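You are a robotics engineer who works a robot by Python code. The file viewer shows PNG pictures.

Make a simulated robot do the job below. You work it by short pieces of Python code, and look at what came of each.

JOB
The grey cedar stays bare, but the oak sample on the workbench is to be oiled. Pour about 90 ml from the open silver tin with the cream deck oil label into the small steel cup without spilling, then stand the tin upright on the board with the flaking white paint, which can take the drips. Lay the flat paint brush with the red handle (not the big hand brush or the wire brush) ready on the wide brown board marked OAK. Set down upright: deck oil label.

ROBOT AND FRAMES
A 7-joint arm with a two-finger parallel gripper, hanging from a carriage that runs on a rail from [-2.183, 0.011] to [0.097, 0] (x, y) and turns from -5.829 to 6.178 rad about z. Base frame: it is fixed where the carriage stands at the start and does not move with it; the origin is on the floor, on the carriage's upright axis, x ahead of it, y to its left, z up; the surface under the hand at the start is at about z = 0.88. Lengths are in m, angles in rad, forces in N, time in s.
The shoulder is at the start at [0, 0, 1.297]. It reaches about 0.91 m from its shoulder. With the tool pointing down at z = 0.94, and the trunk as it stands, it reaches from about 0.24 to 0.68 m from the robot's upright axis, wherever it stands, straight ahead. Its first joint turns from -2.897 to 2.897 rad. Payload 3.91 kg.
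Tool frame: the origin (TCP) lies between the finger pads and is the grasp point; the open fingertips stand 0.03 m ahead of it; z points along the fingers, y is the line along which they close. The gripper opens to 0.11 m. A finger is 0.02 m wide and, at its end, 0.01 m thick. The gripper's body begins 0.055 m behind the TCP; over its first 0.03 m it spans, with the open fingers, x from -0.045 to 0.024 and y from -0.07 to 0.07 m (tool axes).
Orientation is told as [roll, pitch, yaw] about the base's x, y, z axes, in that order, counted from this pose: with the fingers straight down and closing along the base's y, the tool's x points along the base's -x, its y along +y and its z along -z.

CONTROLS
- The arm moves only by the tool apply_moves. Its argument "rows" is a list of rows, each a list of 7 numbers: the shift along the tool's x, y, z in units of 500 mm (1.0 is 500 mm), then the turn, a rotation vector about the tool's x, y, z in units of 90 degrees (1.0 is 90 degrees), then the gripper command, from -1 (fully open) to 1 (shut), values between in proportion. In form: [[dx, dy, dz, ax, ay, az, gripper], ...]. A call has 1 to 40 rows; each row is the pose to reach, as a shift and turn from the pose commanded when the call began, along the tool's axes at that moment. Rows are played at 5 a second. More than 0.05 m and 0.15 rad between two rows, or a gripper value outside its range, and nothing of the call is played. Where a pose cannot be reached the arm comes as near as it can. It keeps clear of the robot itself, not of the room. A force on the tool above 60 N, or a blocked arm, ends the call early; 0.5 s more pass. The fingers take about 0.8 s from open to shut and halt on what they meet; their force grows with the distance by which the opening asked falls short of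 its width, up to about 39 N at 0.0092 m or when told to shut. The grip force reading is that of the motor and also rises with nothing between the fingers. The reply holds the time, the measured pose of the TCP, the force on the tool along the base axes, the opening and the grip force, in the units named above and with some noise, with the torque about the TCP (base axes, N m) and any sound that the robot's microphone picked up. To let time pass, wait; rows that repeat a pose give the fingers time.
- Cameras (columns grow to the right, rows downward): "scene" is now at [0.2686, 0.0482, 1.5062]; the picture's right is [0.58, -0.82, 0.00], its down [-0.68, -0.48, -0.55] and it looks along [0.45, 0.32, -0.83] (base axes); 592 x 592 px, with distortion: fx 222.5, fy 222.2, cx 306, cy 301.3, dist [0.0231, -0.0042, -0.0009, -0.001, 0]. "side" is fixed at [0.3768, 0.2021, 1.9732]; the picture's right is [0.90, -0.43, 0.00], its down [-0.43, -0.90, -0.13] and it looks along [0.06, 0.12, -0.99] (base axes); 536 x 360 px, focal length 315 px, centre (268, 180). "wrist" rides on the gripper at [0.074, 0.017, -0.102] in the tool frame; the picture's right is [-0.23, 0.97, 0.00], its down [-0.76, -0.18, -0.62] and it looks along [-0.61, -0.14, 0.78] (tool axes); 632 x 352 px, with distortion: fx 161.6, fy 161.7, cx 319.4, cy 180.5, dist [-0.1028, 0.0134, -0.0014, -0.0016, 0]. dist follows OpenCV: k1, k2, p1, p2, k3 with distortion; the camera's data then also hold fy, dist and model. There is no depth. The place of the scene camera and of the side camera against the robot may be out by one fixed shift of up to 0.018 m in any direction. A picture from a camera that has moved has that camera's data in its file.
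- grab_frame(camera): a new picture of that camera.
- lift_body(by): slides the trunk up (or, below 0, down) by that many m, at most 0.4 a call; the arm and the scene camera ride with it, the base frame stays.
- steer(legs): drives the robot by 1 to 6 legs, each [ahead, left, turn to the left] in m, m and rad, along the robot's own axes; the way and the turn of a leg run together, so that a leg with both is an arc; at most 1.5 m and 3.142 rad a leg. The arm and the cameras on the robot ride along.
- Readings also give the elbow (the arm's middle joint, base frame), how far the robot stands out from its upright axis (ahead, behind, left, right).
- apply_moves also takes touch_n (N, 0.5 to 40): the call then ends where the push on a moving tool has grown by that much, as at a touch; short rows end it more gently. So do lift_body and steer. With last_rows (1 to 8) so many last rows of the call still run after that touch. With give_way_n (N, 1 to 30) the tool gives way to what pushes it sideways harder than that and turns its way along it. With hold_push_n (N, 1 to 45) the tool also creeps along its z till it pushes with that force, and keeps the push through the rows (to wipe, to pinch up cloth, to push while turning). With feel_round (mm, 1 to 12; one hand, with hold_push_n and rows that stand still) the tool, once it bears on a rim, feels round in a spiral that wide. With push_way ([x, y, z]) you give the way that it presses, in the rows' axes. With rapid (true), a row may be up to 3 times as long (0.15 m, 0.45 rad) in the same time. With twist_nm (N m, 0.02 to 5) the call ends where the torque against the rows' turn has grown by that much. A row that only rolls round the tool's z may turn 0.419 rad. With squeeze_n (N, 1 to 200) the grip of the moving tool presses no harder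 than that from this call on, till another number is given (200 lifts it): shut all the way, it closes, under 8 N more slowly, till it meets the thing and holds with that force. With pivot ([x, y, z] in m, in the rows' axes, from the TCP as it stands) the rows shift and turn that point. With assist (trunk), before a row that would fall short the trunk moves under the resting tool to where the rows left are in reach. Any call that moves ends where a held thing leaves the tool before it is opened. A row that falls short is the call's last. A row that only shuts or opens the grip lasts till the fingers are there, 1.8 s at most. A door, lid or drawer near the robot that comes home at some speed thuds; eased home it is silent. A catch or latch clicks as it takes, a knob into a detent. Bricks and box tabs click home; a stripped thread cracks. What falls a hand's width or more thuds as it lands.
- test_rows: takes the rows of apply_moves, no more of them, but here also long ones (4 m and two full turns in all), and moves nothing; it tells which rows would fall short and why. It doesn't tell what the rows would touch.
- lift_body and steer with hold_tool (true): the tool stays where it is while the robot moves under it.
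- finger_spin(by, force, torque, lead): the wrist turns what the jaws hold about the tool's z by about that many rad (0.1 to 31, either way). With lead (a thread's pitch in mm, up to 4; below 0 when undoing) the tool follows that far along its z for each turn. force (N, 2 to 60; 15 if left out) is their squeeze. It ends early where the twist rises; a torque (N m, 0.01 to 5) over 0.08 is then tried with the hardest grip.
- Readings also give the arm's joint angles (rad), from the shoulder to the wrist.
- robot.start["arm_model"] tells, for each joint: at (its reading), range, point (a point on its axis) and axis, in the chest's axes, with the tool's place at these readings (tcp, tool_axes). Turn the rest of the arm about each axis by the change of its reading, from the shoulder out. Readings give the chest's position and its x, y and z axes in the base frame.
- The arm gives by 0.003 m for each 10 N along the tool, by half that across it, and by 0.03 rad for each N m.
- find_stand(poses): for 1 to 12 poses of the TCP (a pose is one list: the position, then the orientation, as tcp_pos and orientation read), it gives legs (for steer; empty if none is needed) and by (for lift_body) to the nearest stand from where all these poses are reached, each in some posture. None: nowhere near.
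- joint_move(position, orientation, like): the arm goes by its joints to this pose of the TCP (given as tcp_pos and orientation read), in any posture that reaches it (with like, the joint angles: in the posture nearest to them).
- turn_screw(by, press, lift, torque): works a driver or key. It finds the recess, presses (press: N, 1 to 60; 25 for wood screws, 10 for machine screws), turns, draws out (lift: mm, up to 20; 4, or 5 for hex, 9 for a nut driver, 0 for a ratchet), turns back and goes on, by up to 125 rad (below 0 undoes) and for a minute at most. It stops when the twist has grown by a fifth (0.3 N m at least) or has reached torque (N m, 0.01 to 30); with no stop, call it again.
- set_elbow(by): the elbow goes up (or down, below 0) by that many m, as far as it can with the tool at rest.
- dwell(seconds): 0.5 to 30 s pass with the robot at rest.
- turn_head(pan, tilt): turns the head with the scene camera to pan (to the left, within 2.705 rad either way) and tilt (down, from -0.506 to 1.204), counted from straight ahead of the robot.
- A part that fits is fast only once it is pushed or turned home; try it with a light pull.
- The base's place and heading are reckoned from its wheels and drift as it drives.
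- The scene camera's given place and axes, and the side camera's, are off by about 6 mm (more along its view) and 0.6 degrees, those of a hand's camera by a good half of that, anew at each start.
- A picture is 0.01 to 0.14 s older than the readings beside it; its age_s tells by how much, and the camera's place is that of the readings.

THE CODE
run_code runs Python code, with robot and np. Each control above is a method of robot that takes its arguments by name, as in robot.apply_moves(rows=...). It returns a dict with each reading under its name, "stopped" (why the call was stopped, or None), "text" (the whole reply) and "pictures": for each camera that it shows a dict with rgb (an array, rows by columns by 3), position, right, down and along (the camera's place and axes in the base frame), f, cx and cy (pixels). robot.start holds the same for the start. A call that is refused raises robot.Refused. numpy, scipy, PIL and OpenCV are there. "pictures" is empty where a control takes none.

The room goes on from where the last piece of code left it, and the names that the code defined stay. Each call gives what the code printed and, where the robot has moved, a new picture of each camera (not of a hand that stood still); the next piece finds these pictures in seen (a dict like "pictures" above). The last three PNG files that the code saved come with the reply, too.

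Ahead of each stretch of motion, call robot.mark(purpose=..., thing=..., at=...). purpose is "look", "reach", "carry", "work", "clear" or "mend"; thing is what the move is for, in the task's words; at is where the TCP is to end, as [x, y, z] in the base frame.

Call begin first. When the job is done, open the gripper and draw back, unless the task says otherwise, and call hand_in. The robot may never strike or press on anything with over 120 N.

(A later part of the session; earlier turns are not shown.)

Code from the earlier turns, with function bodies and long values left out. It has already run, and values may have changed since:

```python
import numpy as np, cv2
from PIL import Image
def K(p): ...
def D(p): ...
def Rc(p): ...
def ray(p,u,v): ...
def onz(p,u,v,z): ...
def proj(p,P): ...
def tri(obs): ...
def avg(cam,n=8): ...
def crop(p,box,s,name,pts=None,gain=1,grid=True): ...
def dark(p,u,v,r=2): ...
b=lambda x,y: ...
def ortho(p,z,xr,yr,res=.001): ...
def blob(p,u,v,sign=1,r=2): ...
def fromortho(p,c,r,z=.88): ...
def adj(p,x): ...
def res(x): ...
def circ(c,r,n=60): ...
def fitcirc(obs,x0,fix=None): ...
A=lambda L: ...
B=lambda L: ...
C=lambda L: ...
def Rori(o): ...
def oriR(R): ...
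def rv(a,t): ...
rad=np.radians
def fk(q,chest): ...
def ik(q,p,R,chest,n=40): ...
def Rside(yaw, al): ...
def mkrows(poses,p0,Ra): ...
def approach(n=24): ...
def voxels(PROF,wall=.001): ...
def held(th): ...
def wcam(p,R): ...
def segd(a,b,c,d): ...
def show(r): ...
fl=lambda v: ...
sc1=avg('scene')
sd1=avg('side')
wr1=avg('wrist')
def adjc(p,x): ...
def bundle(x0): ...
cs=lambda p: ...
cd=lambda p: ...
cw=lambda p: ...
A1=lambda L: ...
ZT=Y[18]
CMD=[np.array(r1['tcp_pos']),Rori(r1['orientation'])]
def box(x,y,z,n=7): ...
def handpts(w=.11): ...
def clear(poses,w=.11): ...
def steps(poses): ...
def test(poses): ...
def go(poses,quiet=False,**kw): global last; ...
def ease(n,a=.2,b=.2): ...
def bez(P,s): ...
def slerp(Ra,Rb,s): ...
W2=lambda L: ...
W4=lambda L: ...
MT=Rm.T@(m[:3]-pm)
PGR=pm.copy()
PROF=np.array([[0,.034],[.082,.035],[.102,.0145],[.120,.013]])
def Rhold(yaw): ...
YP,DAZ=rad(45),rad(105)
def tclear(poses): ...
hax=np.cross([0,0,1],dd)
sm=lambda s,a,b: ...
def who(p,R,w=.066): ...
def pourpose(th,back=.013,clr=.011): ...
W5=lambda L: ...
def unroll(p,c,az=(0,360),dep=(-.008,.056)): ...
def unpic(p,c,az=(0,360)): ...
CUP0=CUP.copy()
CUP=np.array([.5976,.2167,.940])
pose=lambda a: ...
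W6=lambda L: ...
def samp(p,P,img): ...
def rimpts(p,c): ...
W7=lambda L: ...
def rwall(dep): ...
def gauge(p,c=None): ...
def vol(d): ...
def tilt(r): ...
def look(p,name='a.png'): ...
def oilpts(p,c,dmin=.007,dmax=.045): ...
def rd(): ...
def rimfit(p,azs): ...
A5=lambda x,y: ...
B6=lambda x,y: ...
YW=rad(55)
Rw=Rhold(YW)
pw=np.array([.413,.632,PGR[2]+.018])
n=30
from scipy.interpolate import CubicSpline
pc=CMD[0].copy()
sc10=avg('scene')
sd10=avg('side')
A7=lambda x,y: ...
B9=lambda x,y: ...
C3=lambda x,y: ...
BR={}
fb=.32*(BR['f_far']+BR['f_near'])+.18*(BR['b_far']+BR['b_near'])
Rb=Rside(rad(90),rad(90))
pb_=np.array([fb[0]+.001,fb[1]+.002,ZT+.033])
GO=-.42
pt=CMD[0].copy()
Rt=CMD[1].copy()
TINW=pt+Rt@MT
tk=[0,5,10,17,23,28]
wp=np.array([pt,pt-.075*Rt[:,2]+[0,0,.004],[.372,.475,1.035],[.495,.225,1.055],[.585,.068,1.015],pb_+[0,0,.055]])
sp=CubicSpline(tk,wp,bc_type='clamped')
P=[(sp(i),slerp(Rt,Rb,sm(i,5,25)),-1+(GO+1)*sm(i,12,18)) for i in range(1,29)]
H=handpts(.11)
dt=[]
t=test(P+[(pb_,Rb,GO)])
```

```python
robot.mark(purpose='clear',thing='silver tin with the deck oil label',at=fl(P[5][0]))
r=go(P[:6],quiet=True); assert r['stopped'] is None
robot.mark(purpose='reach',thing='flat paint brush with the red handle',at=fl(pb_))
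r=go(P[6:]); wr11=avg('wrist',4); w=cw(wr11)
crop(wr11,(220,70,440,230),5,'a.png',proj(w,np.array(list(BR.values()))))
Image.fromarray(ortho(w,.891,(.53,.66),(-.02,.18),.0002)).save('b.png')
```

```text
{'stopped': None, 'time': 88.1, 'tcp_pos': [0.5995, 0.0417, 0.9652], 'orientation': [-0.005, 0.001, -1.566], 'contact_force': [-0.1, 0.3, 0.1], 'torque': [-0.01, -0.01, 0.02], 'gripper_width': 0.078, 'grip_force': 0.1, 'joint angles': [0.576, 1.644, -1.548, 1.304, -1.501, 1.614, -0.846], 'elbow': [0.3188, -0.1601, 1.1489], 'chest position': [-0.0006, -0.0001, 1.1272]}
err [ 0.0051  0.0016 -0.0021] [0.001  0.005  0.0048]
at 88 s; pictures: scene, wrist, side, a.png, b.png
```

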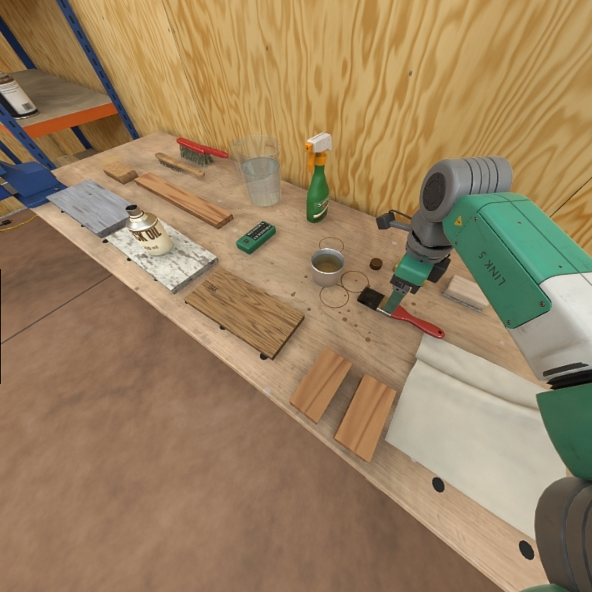

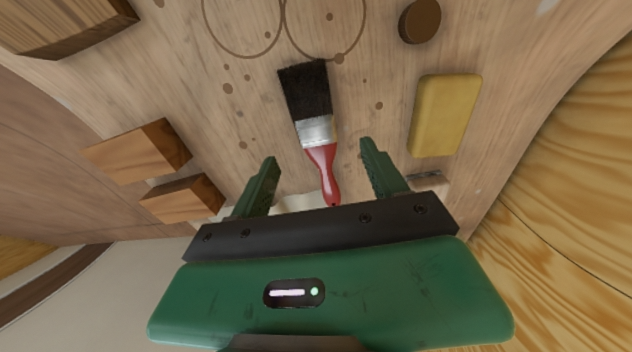

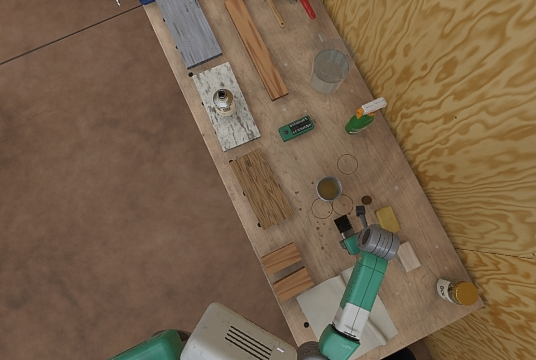

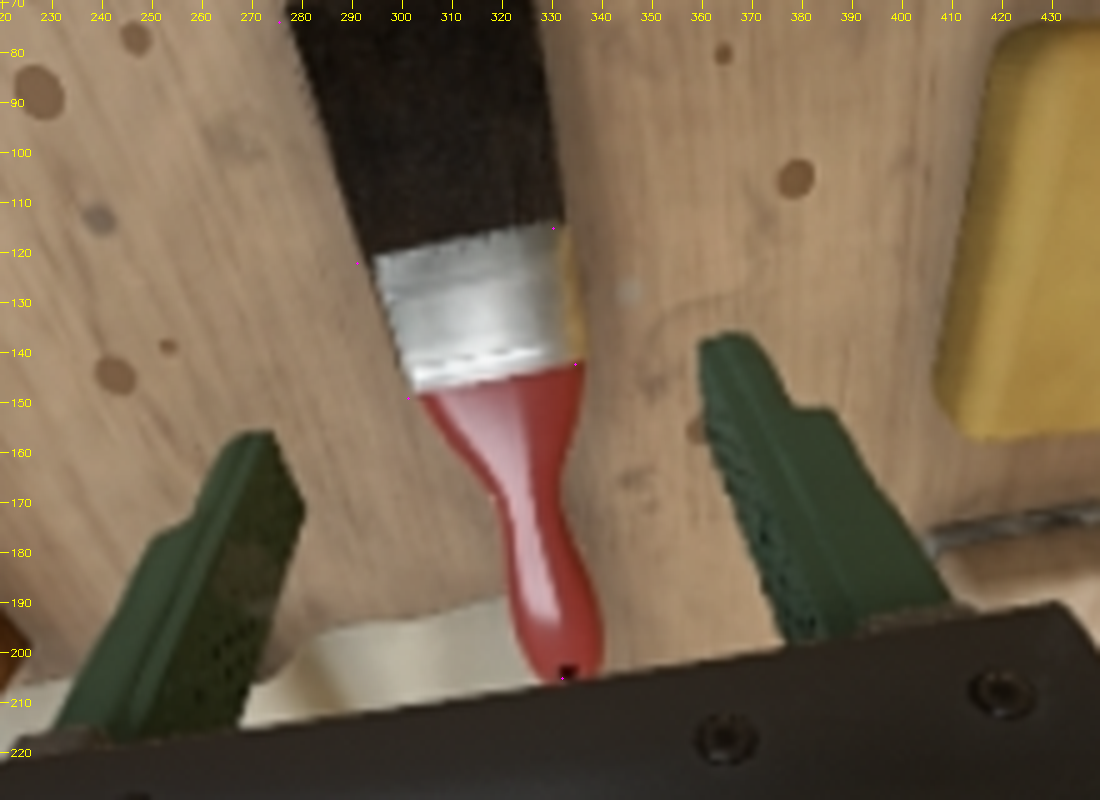

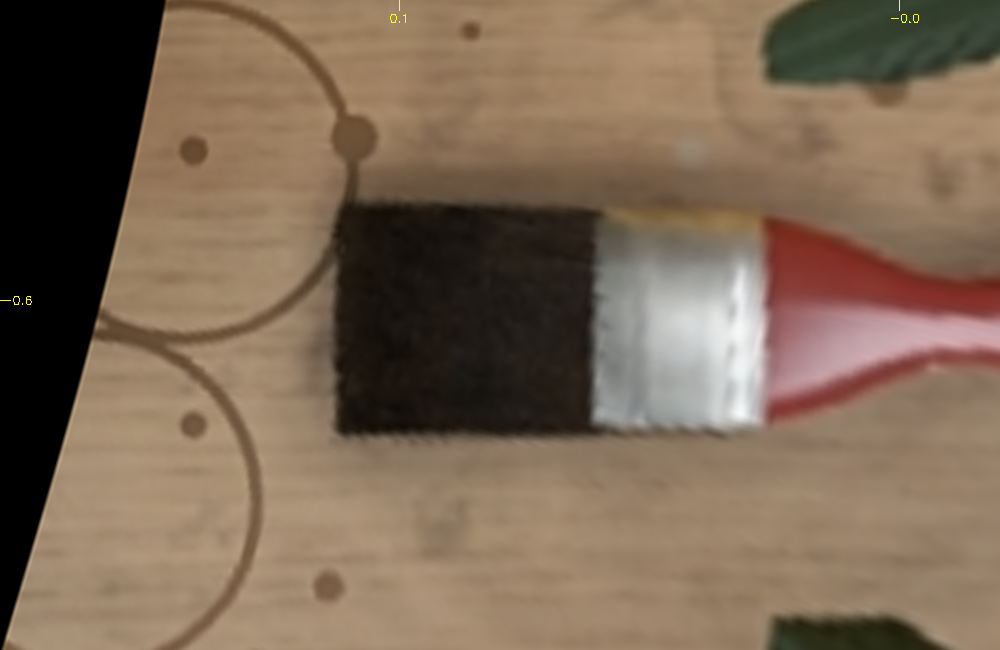

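```python
CMD[0]=CMD[0]+[.003,0,-.001]; pb_=np.array([.596,.039,ZT+.033]); pc=CMD[0].copy()
robot.mark(purpose='reach',thing='flat paint brush with the red handle',at=fl(pb_))
r=go([(pc+(pb_-pc)*s,Rb,GO) for s in ease(7,.2,.5)],touch_n=4)
if r['stopped'] is None and abs(r['tcp_pos'][2]-pb_[2])<.003:
    r=go([(CMD[0],Rb,1)],squeeze_n=18); wr12=avg('wrist',3); crop(wr12,(220,50,440,230),5,'a.png')
```

```text
{'stopped': None, 'time': 90.8, 'tcp_pos': [0.5976, 0.0389, 0.9122], 'orientation': [-0.005, 0.003, -1.566], 'contact_force': [-0.8, -0.6, 0.8], 'torque': [-0.02, -0.03, 0.02], 'gripper_width': 0.078, 'grip_force': 0.0, 'joint angles': [0.583, 1.576, -1.604, 1.319, -1.555, 1.539, -0.841], 'elbow': [0.3169, -0.1649, 1.1282], 'chest position': [-0.0006, 0.0, 1.1272]}
err [ 0.0016 -0.0001 -0.0001] [0.003  0.005  0.0048]
{'stopped': None, 'time': 93.1, 'tcp_pos': [0.5976, 0.0389, 0.9121], 'orientation': [-0.005, 0.003, -1.566], 'contact_force': [-0.1, 0.0, 0.0], 'mean force': [0.16, 0.07, 0.16], 'torque': [0.01, 0.0, 0.0], 'gripper_width': 0.0449, 'grip_force': 19.3, 'joint angles': [0.583, 1.574, -1.604, 1.319, -1.555, 1.539, -0.84], 'elbow': [0.3169, -0.1649, 1.1282], 'chest position': [-0.0006, 0.0, 1.1272]}
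err [ 0.0016 -0.0001 -0.0002] [0.003  0.005  0.0048]
at 93 s; pictures: scene, wrist, side, a.png
```

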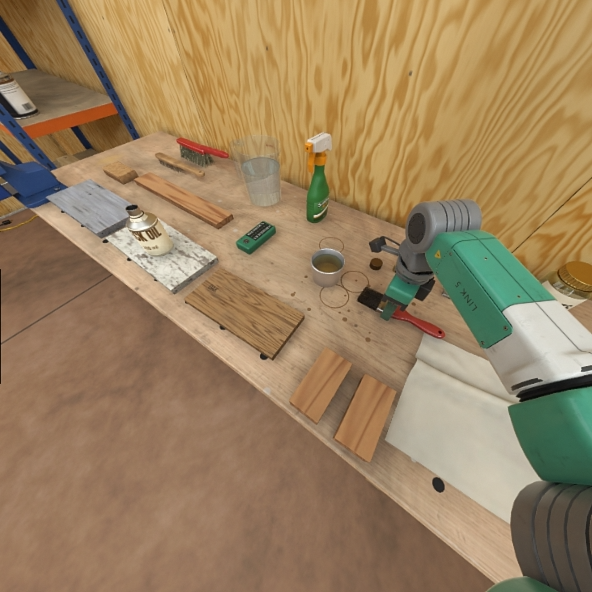

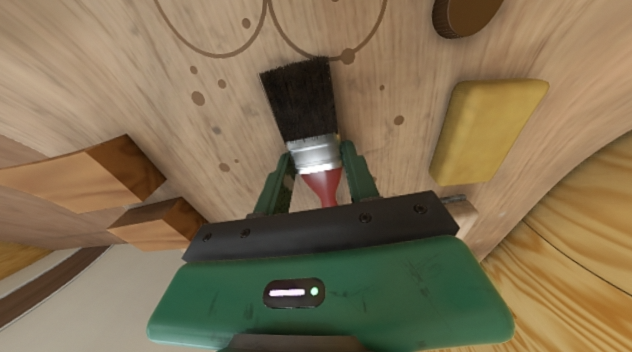

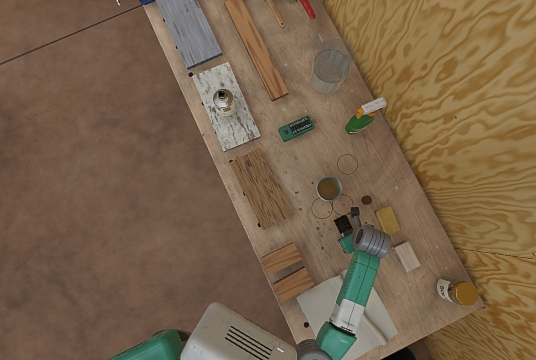

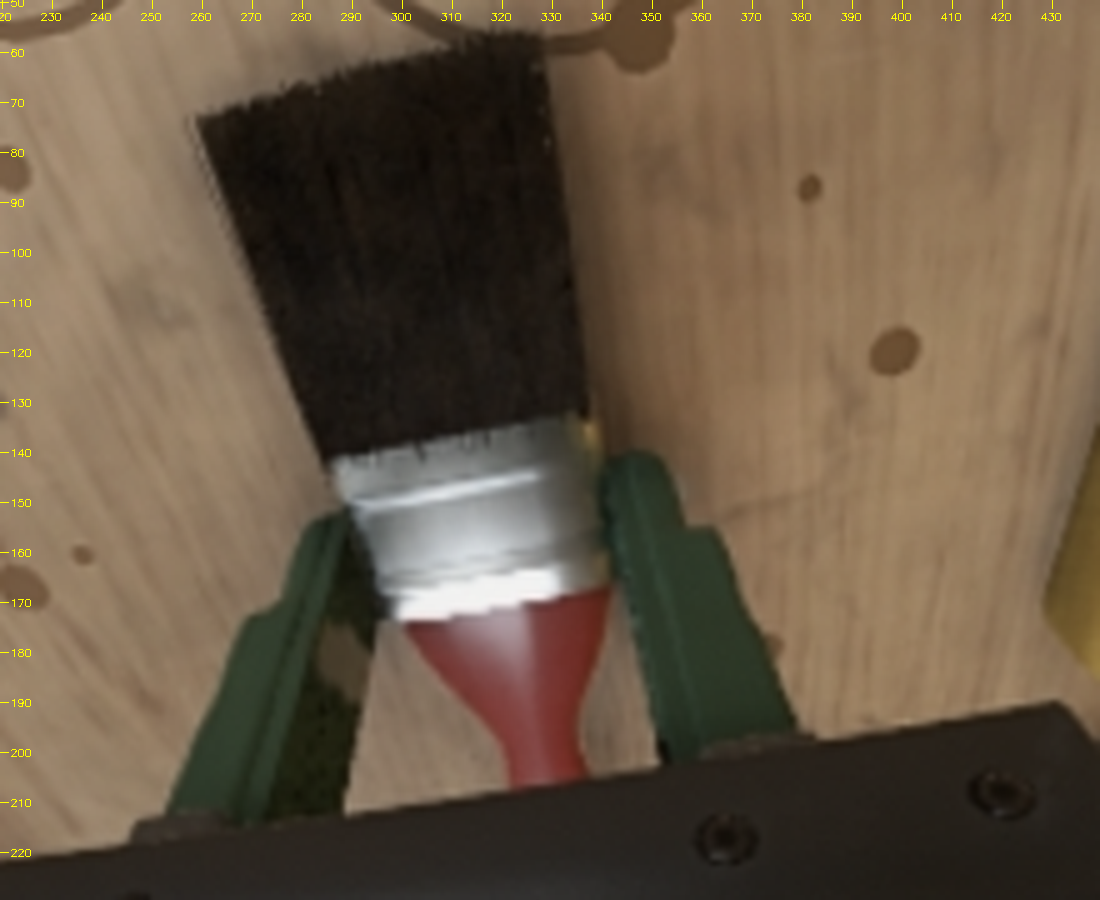

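```python
pc=CMD[0].copy(); po=np.array([.398,.343,pc[2]+.016]); Ro=Rside(rad(92),rad(90))
P=[(bez([pc,pc+[-.003,-.002,.095],[.42,.08,1.0],[.398,.335,1.01],po+[0,0,.009]],s),slerp(Rb,Ro,s),1) for s in ease(19,.3,.35)]
BP=box((-.13,.075),(-.024,.024),(.018,.033),12); dc=[]
for p,R,g in P:
    Pp=p+BP@R.T; dc.append(np.hypot(np.clip(np.linalg.norm(Pp[:,:2]-CUP[:2],axis=1)-.042,0,None),np.clip(Pp[:,2]-CUP[2],0,None)).min())
t=test(P+[(po,Ro,1)]); print(t,steps(P),min(dc),clear(P,.045))
if t=='every row is in reach' and steps(P)[0]<.05 and min(dc)>.03:
    robot.mark(purpose='carry',thing='flat paint brush with the red handle, to the board marked OAK',at=fl(po))
    r=go(P); wr13=avg('wrist',3); crop(wr13,(220,50,440,230),5,'a.png')
```

```text
every row is in reach (np.float64(0.043), 0.003) 0.03904942267833273 {'table': np.float64(0.006), 'cup': np.float64(0.073)}
{'stopped': None, 'time': 97.3, 'tcp_pos': [0.3982, 0.3429, 0.9396], 'orientation': [-0.003, -0.005, -1.533], 'contact_force': [0.5, -0.4, 0.1], 'torque': [-0.02, 0.0, -0.02], 'gripper_width': 0.0449, 'grip_force': 18.9, 'joint angles': [0.105, 1.641, -1.59, 1.665, -1.499, 1.55, -0.051], 'elbow': [0.3559, -0.0002, 1.1472], 'chest position': [-0.0001, 0.0, 1.1257]}
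err [ 0.0002 -0.0001  0.0023] [-0.0051  0.0028  0.0029]
at 97 s; pictures: scene, wrist, side, a.png
```

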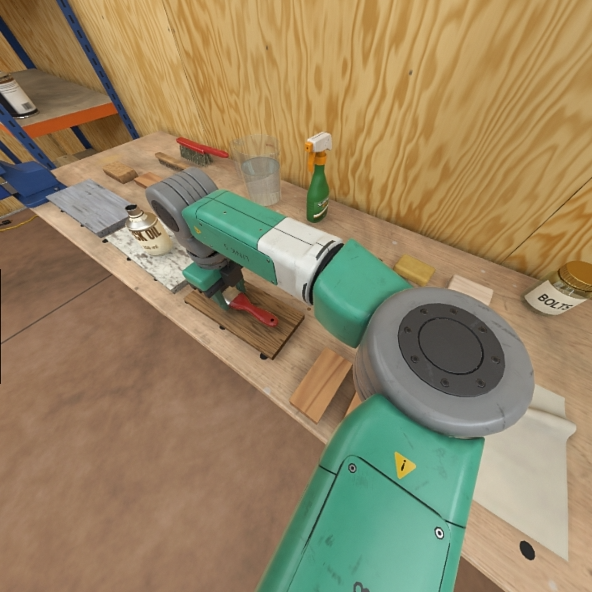

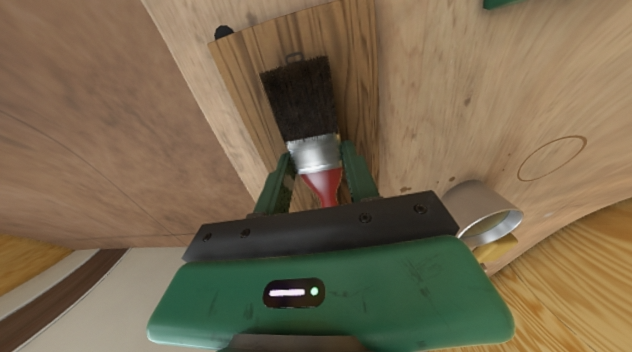

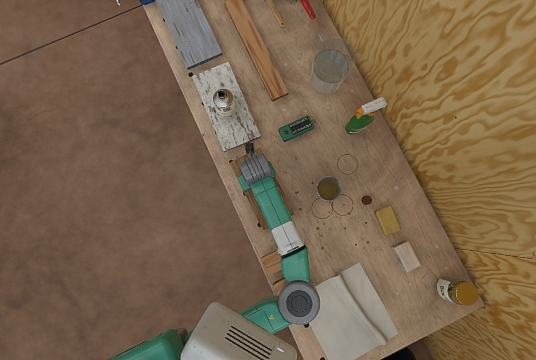

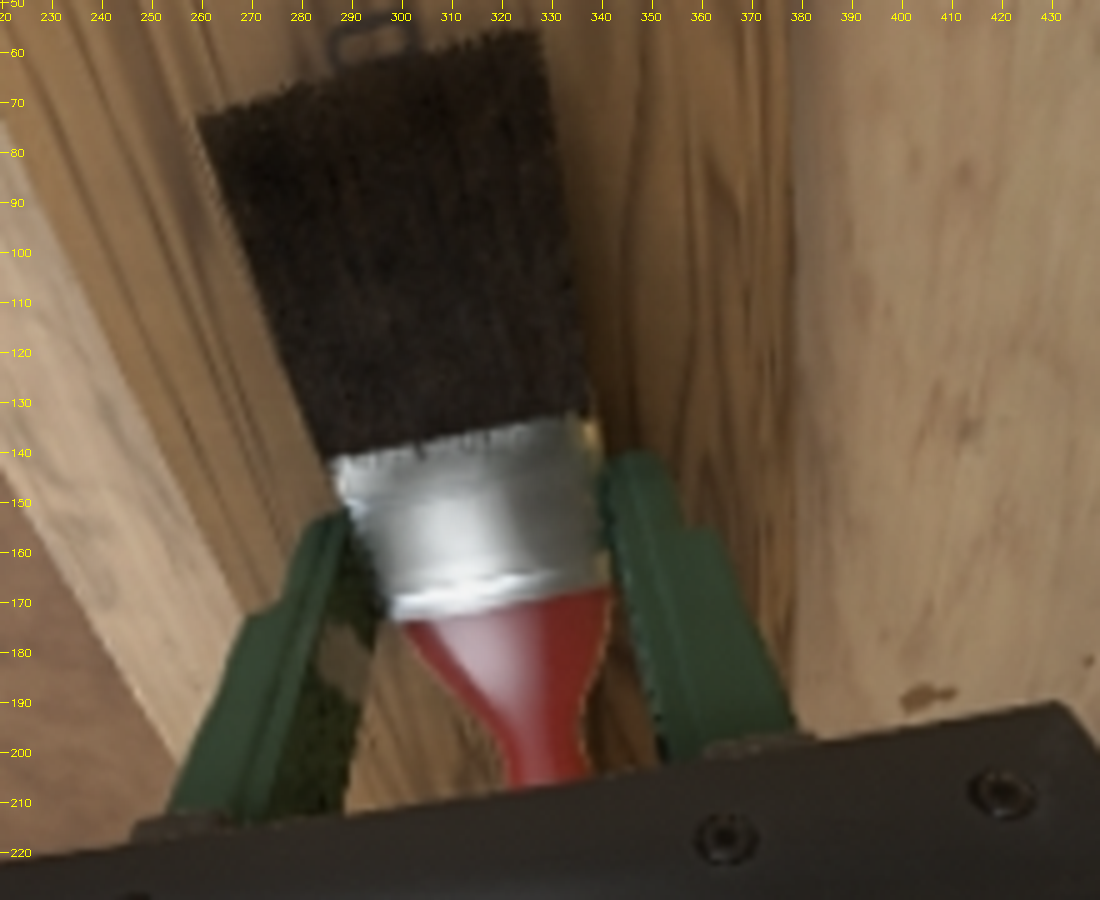

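```python
pc=CMD[0].copy()
r=go([(pc-[0,0,.002*i],Ro,1) for i in range(1,10)],touch_n=2.0)
if r['stopped'] and r['tcp_pos'][2]<.934:
    pc=CMD[0].copy(); pe=pc+[.02,-.03,.13]
    P=[(bez([pc,pc+[0,0,.08],pe],s),CMD[1].copy(),GO+(-1-GO)*sm(s,.1,.7)) for s in ease(8,.3,.4)]
    t=test(P); print(t)
    robot.mark(purpose='clear',thing='flat paint brush with the red handle',at=fl(pe))
    r=go([(pc,CMD[1],GO)])
    if t=='every row is in reach': r=go(P)
    scE=avg('scene',4); sdE=avg('side',4)
    crop(scE,(90,180,400,380),4,'a.png'); crop(sdE,(170,30,430,310),4,'b.png',gain=1.3)
    Image.fromarray(np.clip(np.abs(sdE['rgb']*sd1['rgb'][:100].mean()/sdE['rgb'][:100].mean()-sd1['rgb'])*4,0,255).astype(np.uint8)).resize((1072,720)).save('c.png')
```

```text
{'stopped': "stopped in row 6: the force on the tool changed by as much as was asked; the commanded pose now lies on the row's line, as far along as the tool got", 'time': 99.0, 'tcp_pos': [0.3983, 0.3441, 0.9306], 'orientation': [-0.003, -0.005, -1.533], 'contact_force': [1.3, 0.2, 1.1], 'torque': [0.02, 0.01, 0.01], 'gripper_width': 0.0449, 'grip_force': 18.5, 'joint angles': [0.105, 1.632, -1.6, 1.663, -1.51, 1.539, -0.052], 'elbow': [0.3559, -0.0017, 1.1456], 'chest position': [-0.0001, 0.0, 1.1256]}
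err [0.0003 0.0011 0.0113] [-0.0051  0.0028  0.0029]
every row is in reach
{'stopped': None, 'time': 99.5, 'tcp_pos': [0.3983, 0.3441, 0.9306], 'orientation': [-0.003, -0.005, -1.533], 'contact_force': [0.9, 0.6, 0.3], 'mean force': [-0.14, -0.28, -0.05], 'torque': [-0.04, -0.04, 0.0], 'gripper_width': 0.0778, 'grip_force': 0.1, 'joint angles': [0.105, 1.632, -1.6, 1.663, -1.51, 1.538, -0.052], 'elbow': [0.3559, -0.0017, 1.1456], 'chest position': [-0.0001, 0.0, 1.1257]}
err [0. 0. 0.] [0. 0. 0.]
{'stopped': None, 'time': 101.4, 'tcp_pos': [0.4155, 0.3114, 1.0619], 'orientation': [-0.002, 0.0, -1.533], 'contact_force': [0.0, -1.0, 0.9], 'torque': [0.03, 0.01, -0.02], 'gripper_width': 0.1099, 'grip_force': 0.1, 'joint angles': [0.175, 1.801, -1.424, 1.614, -1.33, 1.703, -0.138], 'elbow': [0.3453, -0.0234, 1.2127], 'chest position': [-0.0001, 0.0001, 1.1257]}
err [-0.0028 -0.0027  0.0013] [ 0.005  -0.0008  0.    ]
at 101 s; pictures: scene, wrist, side, a.png, b.png, c.png
```

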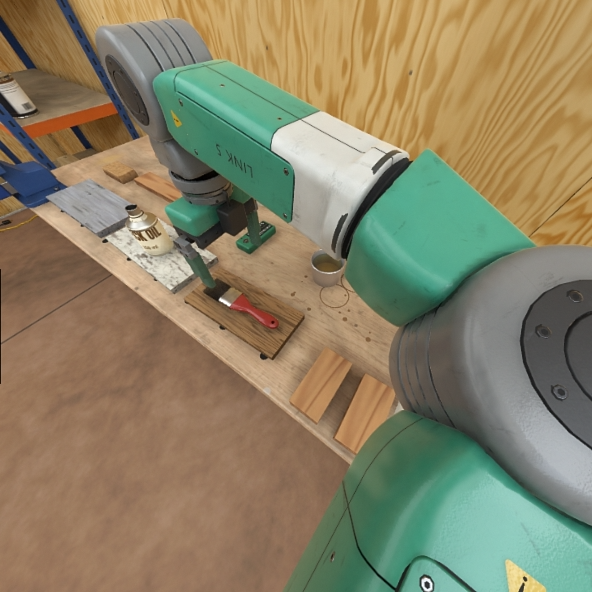

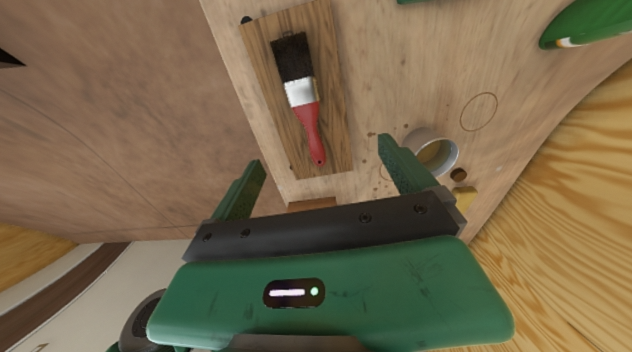

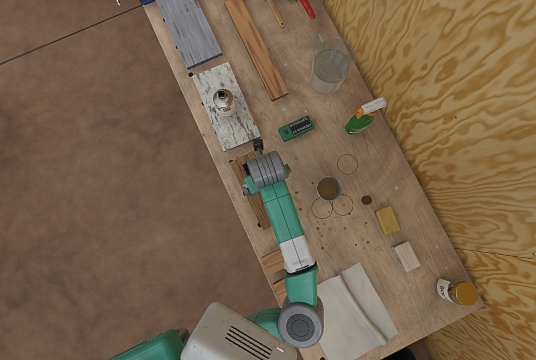

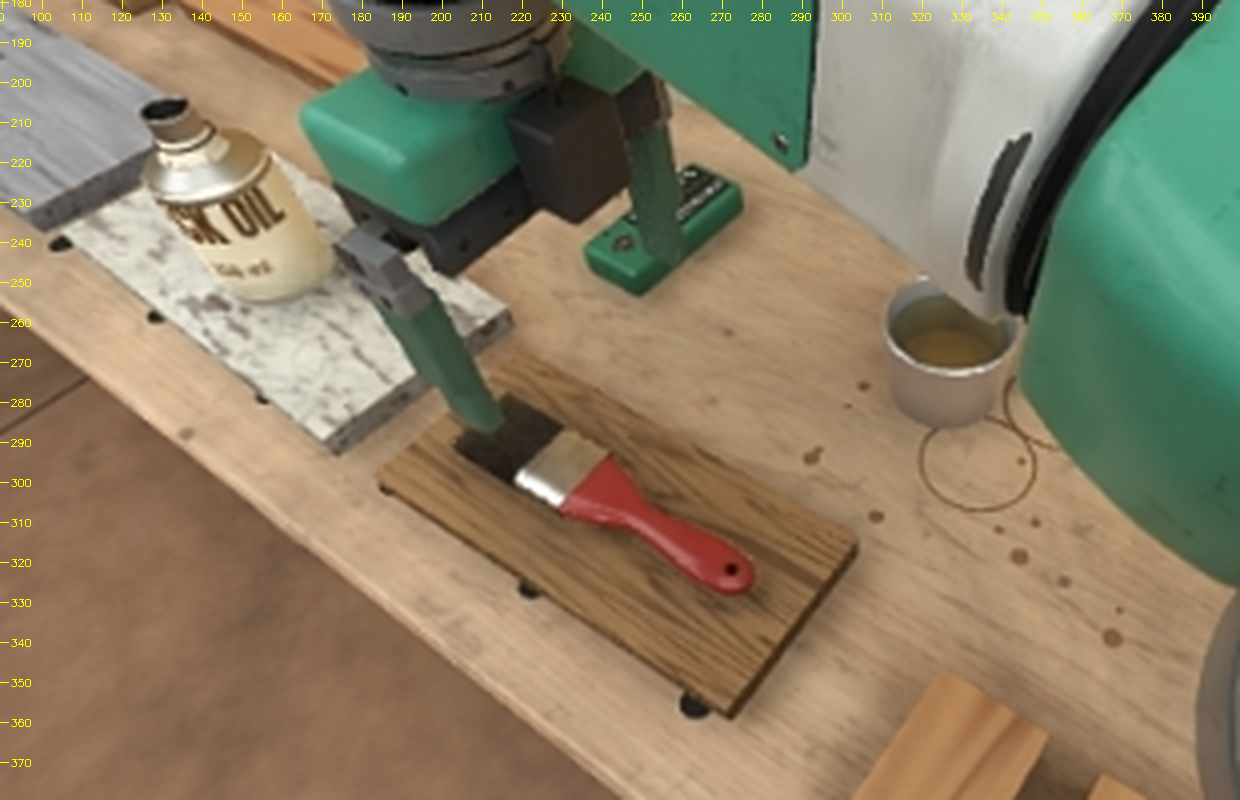

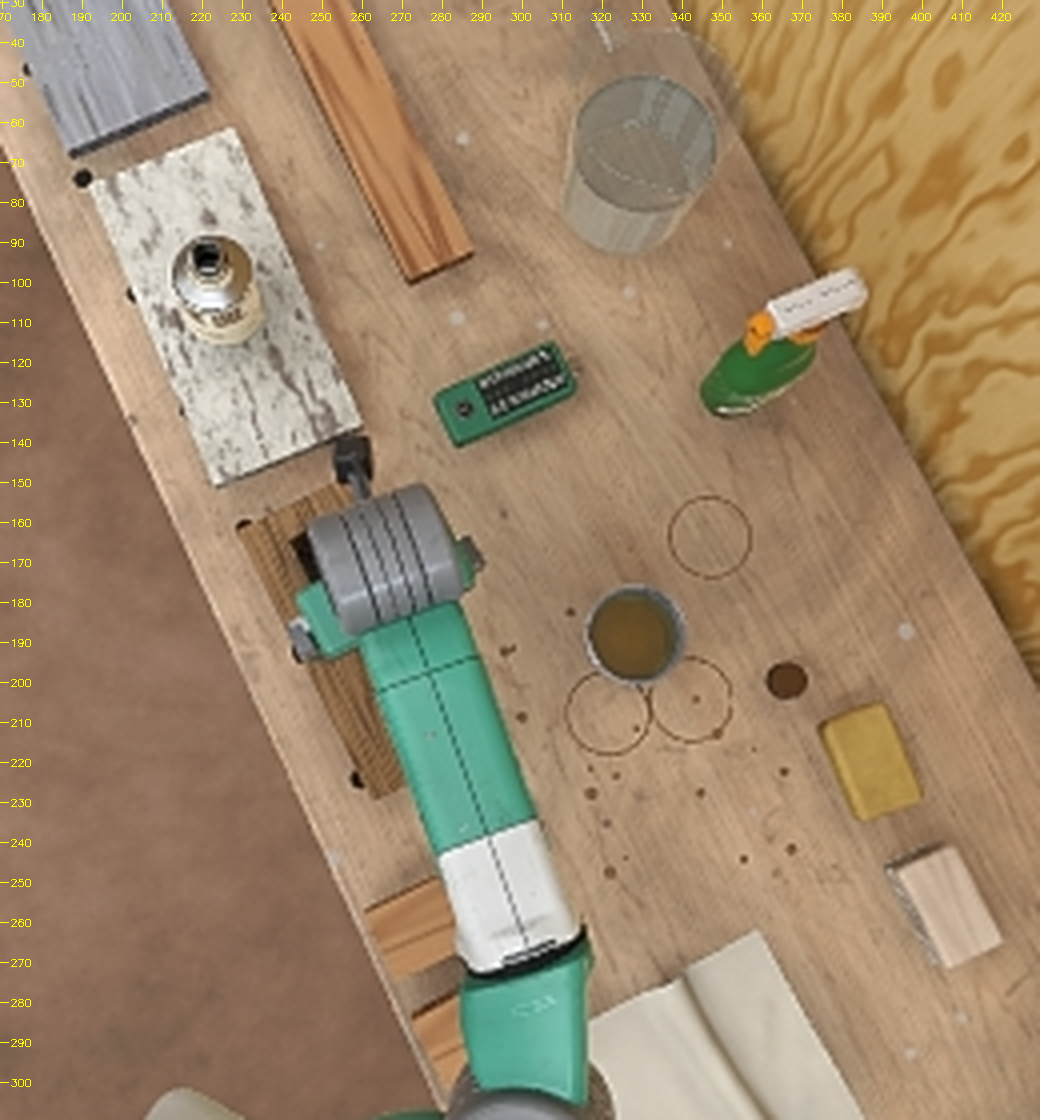

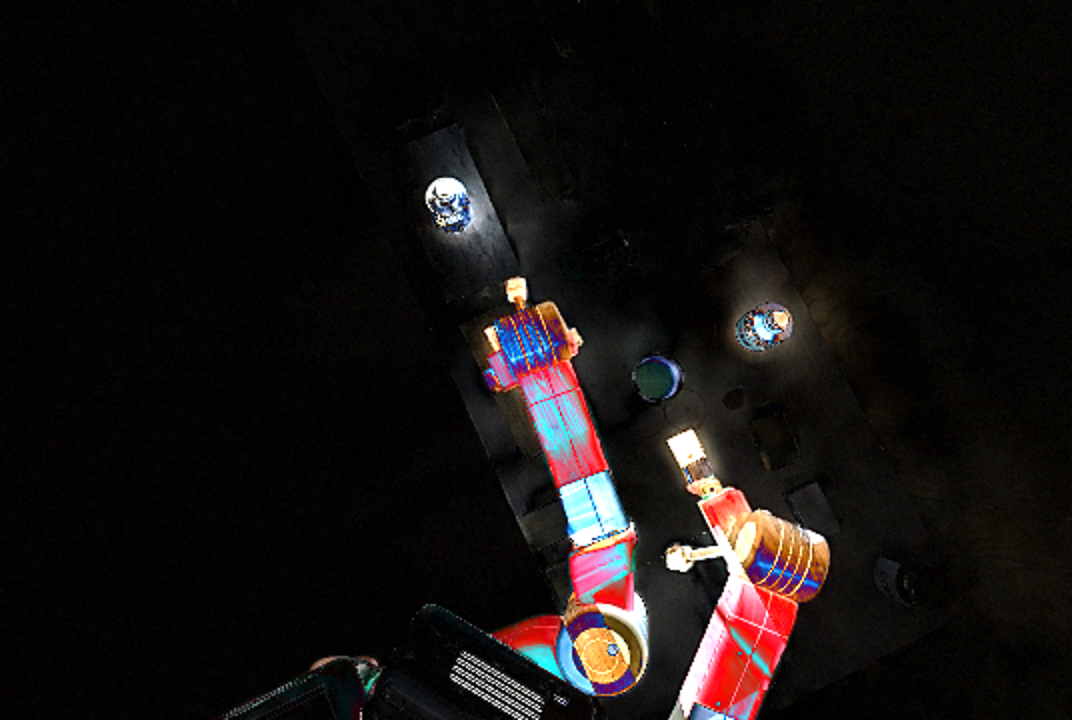

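Request:
hand_in()

```text
Handed in.
```

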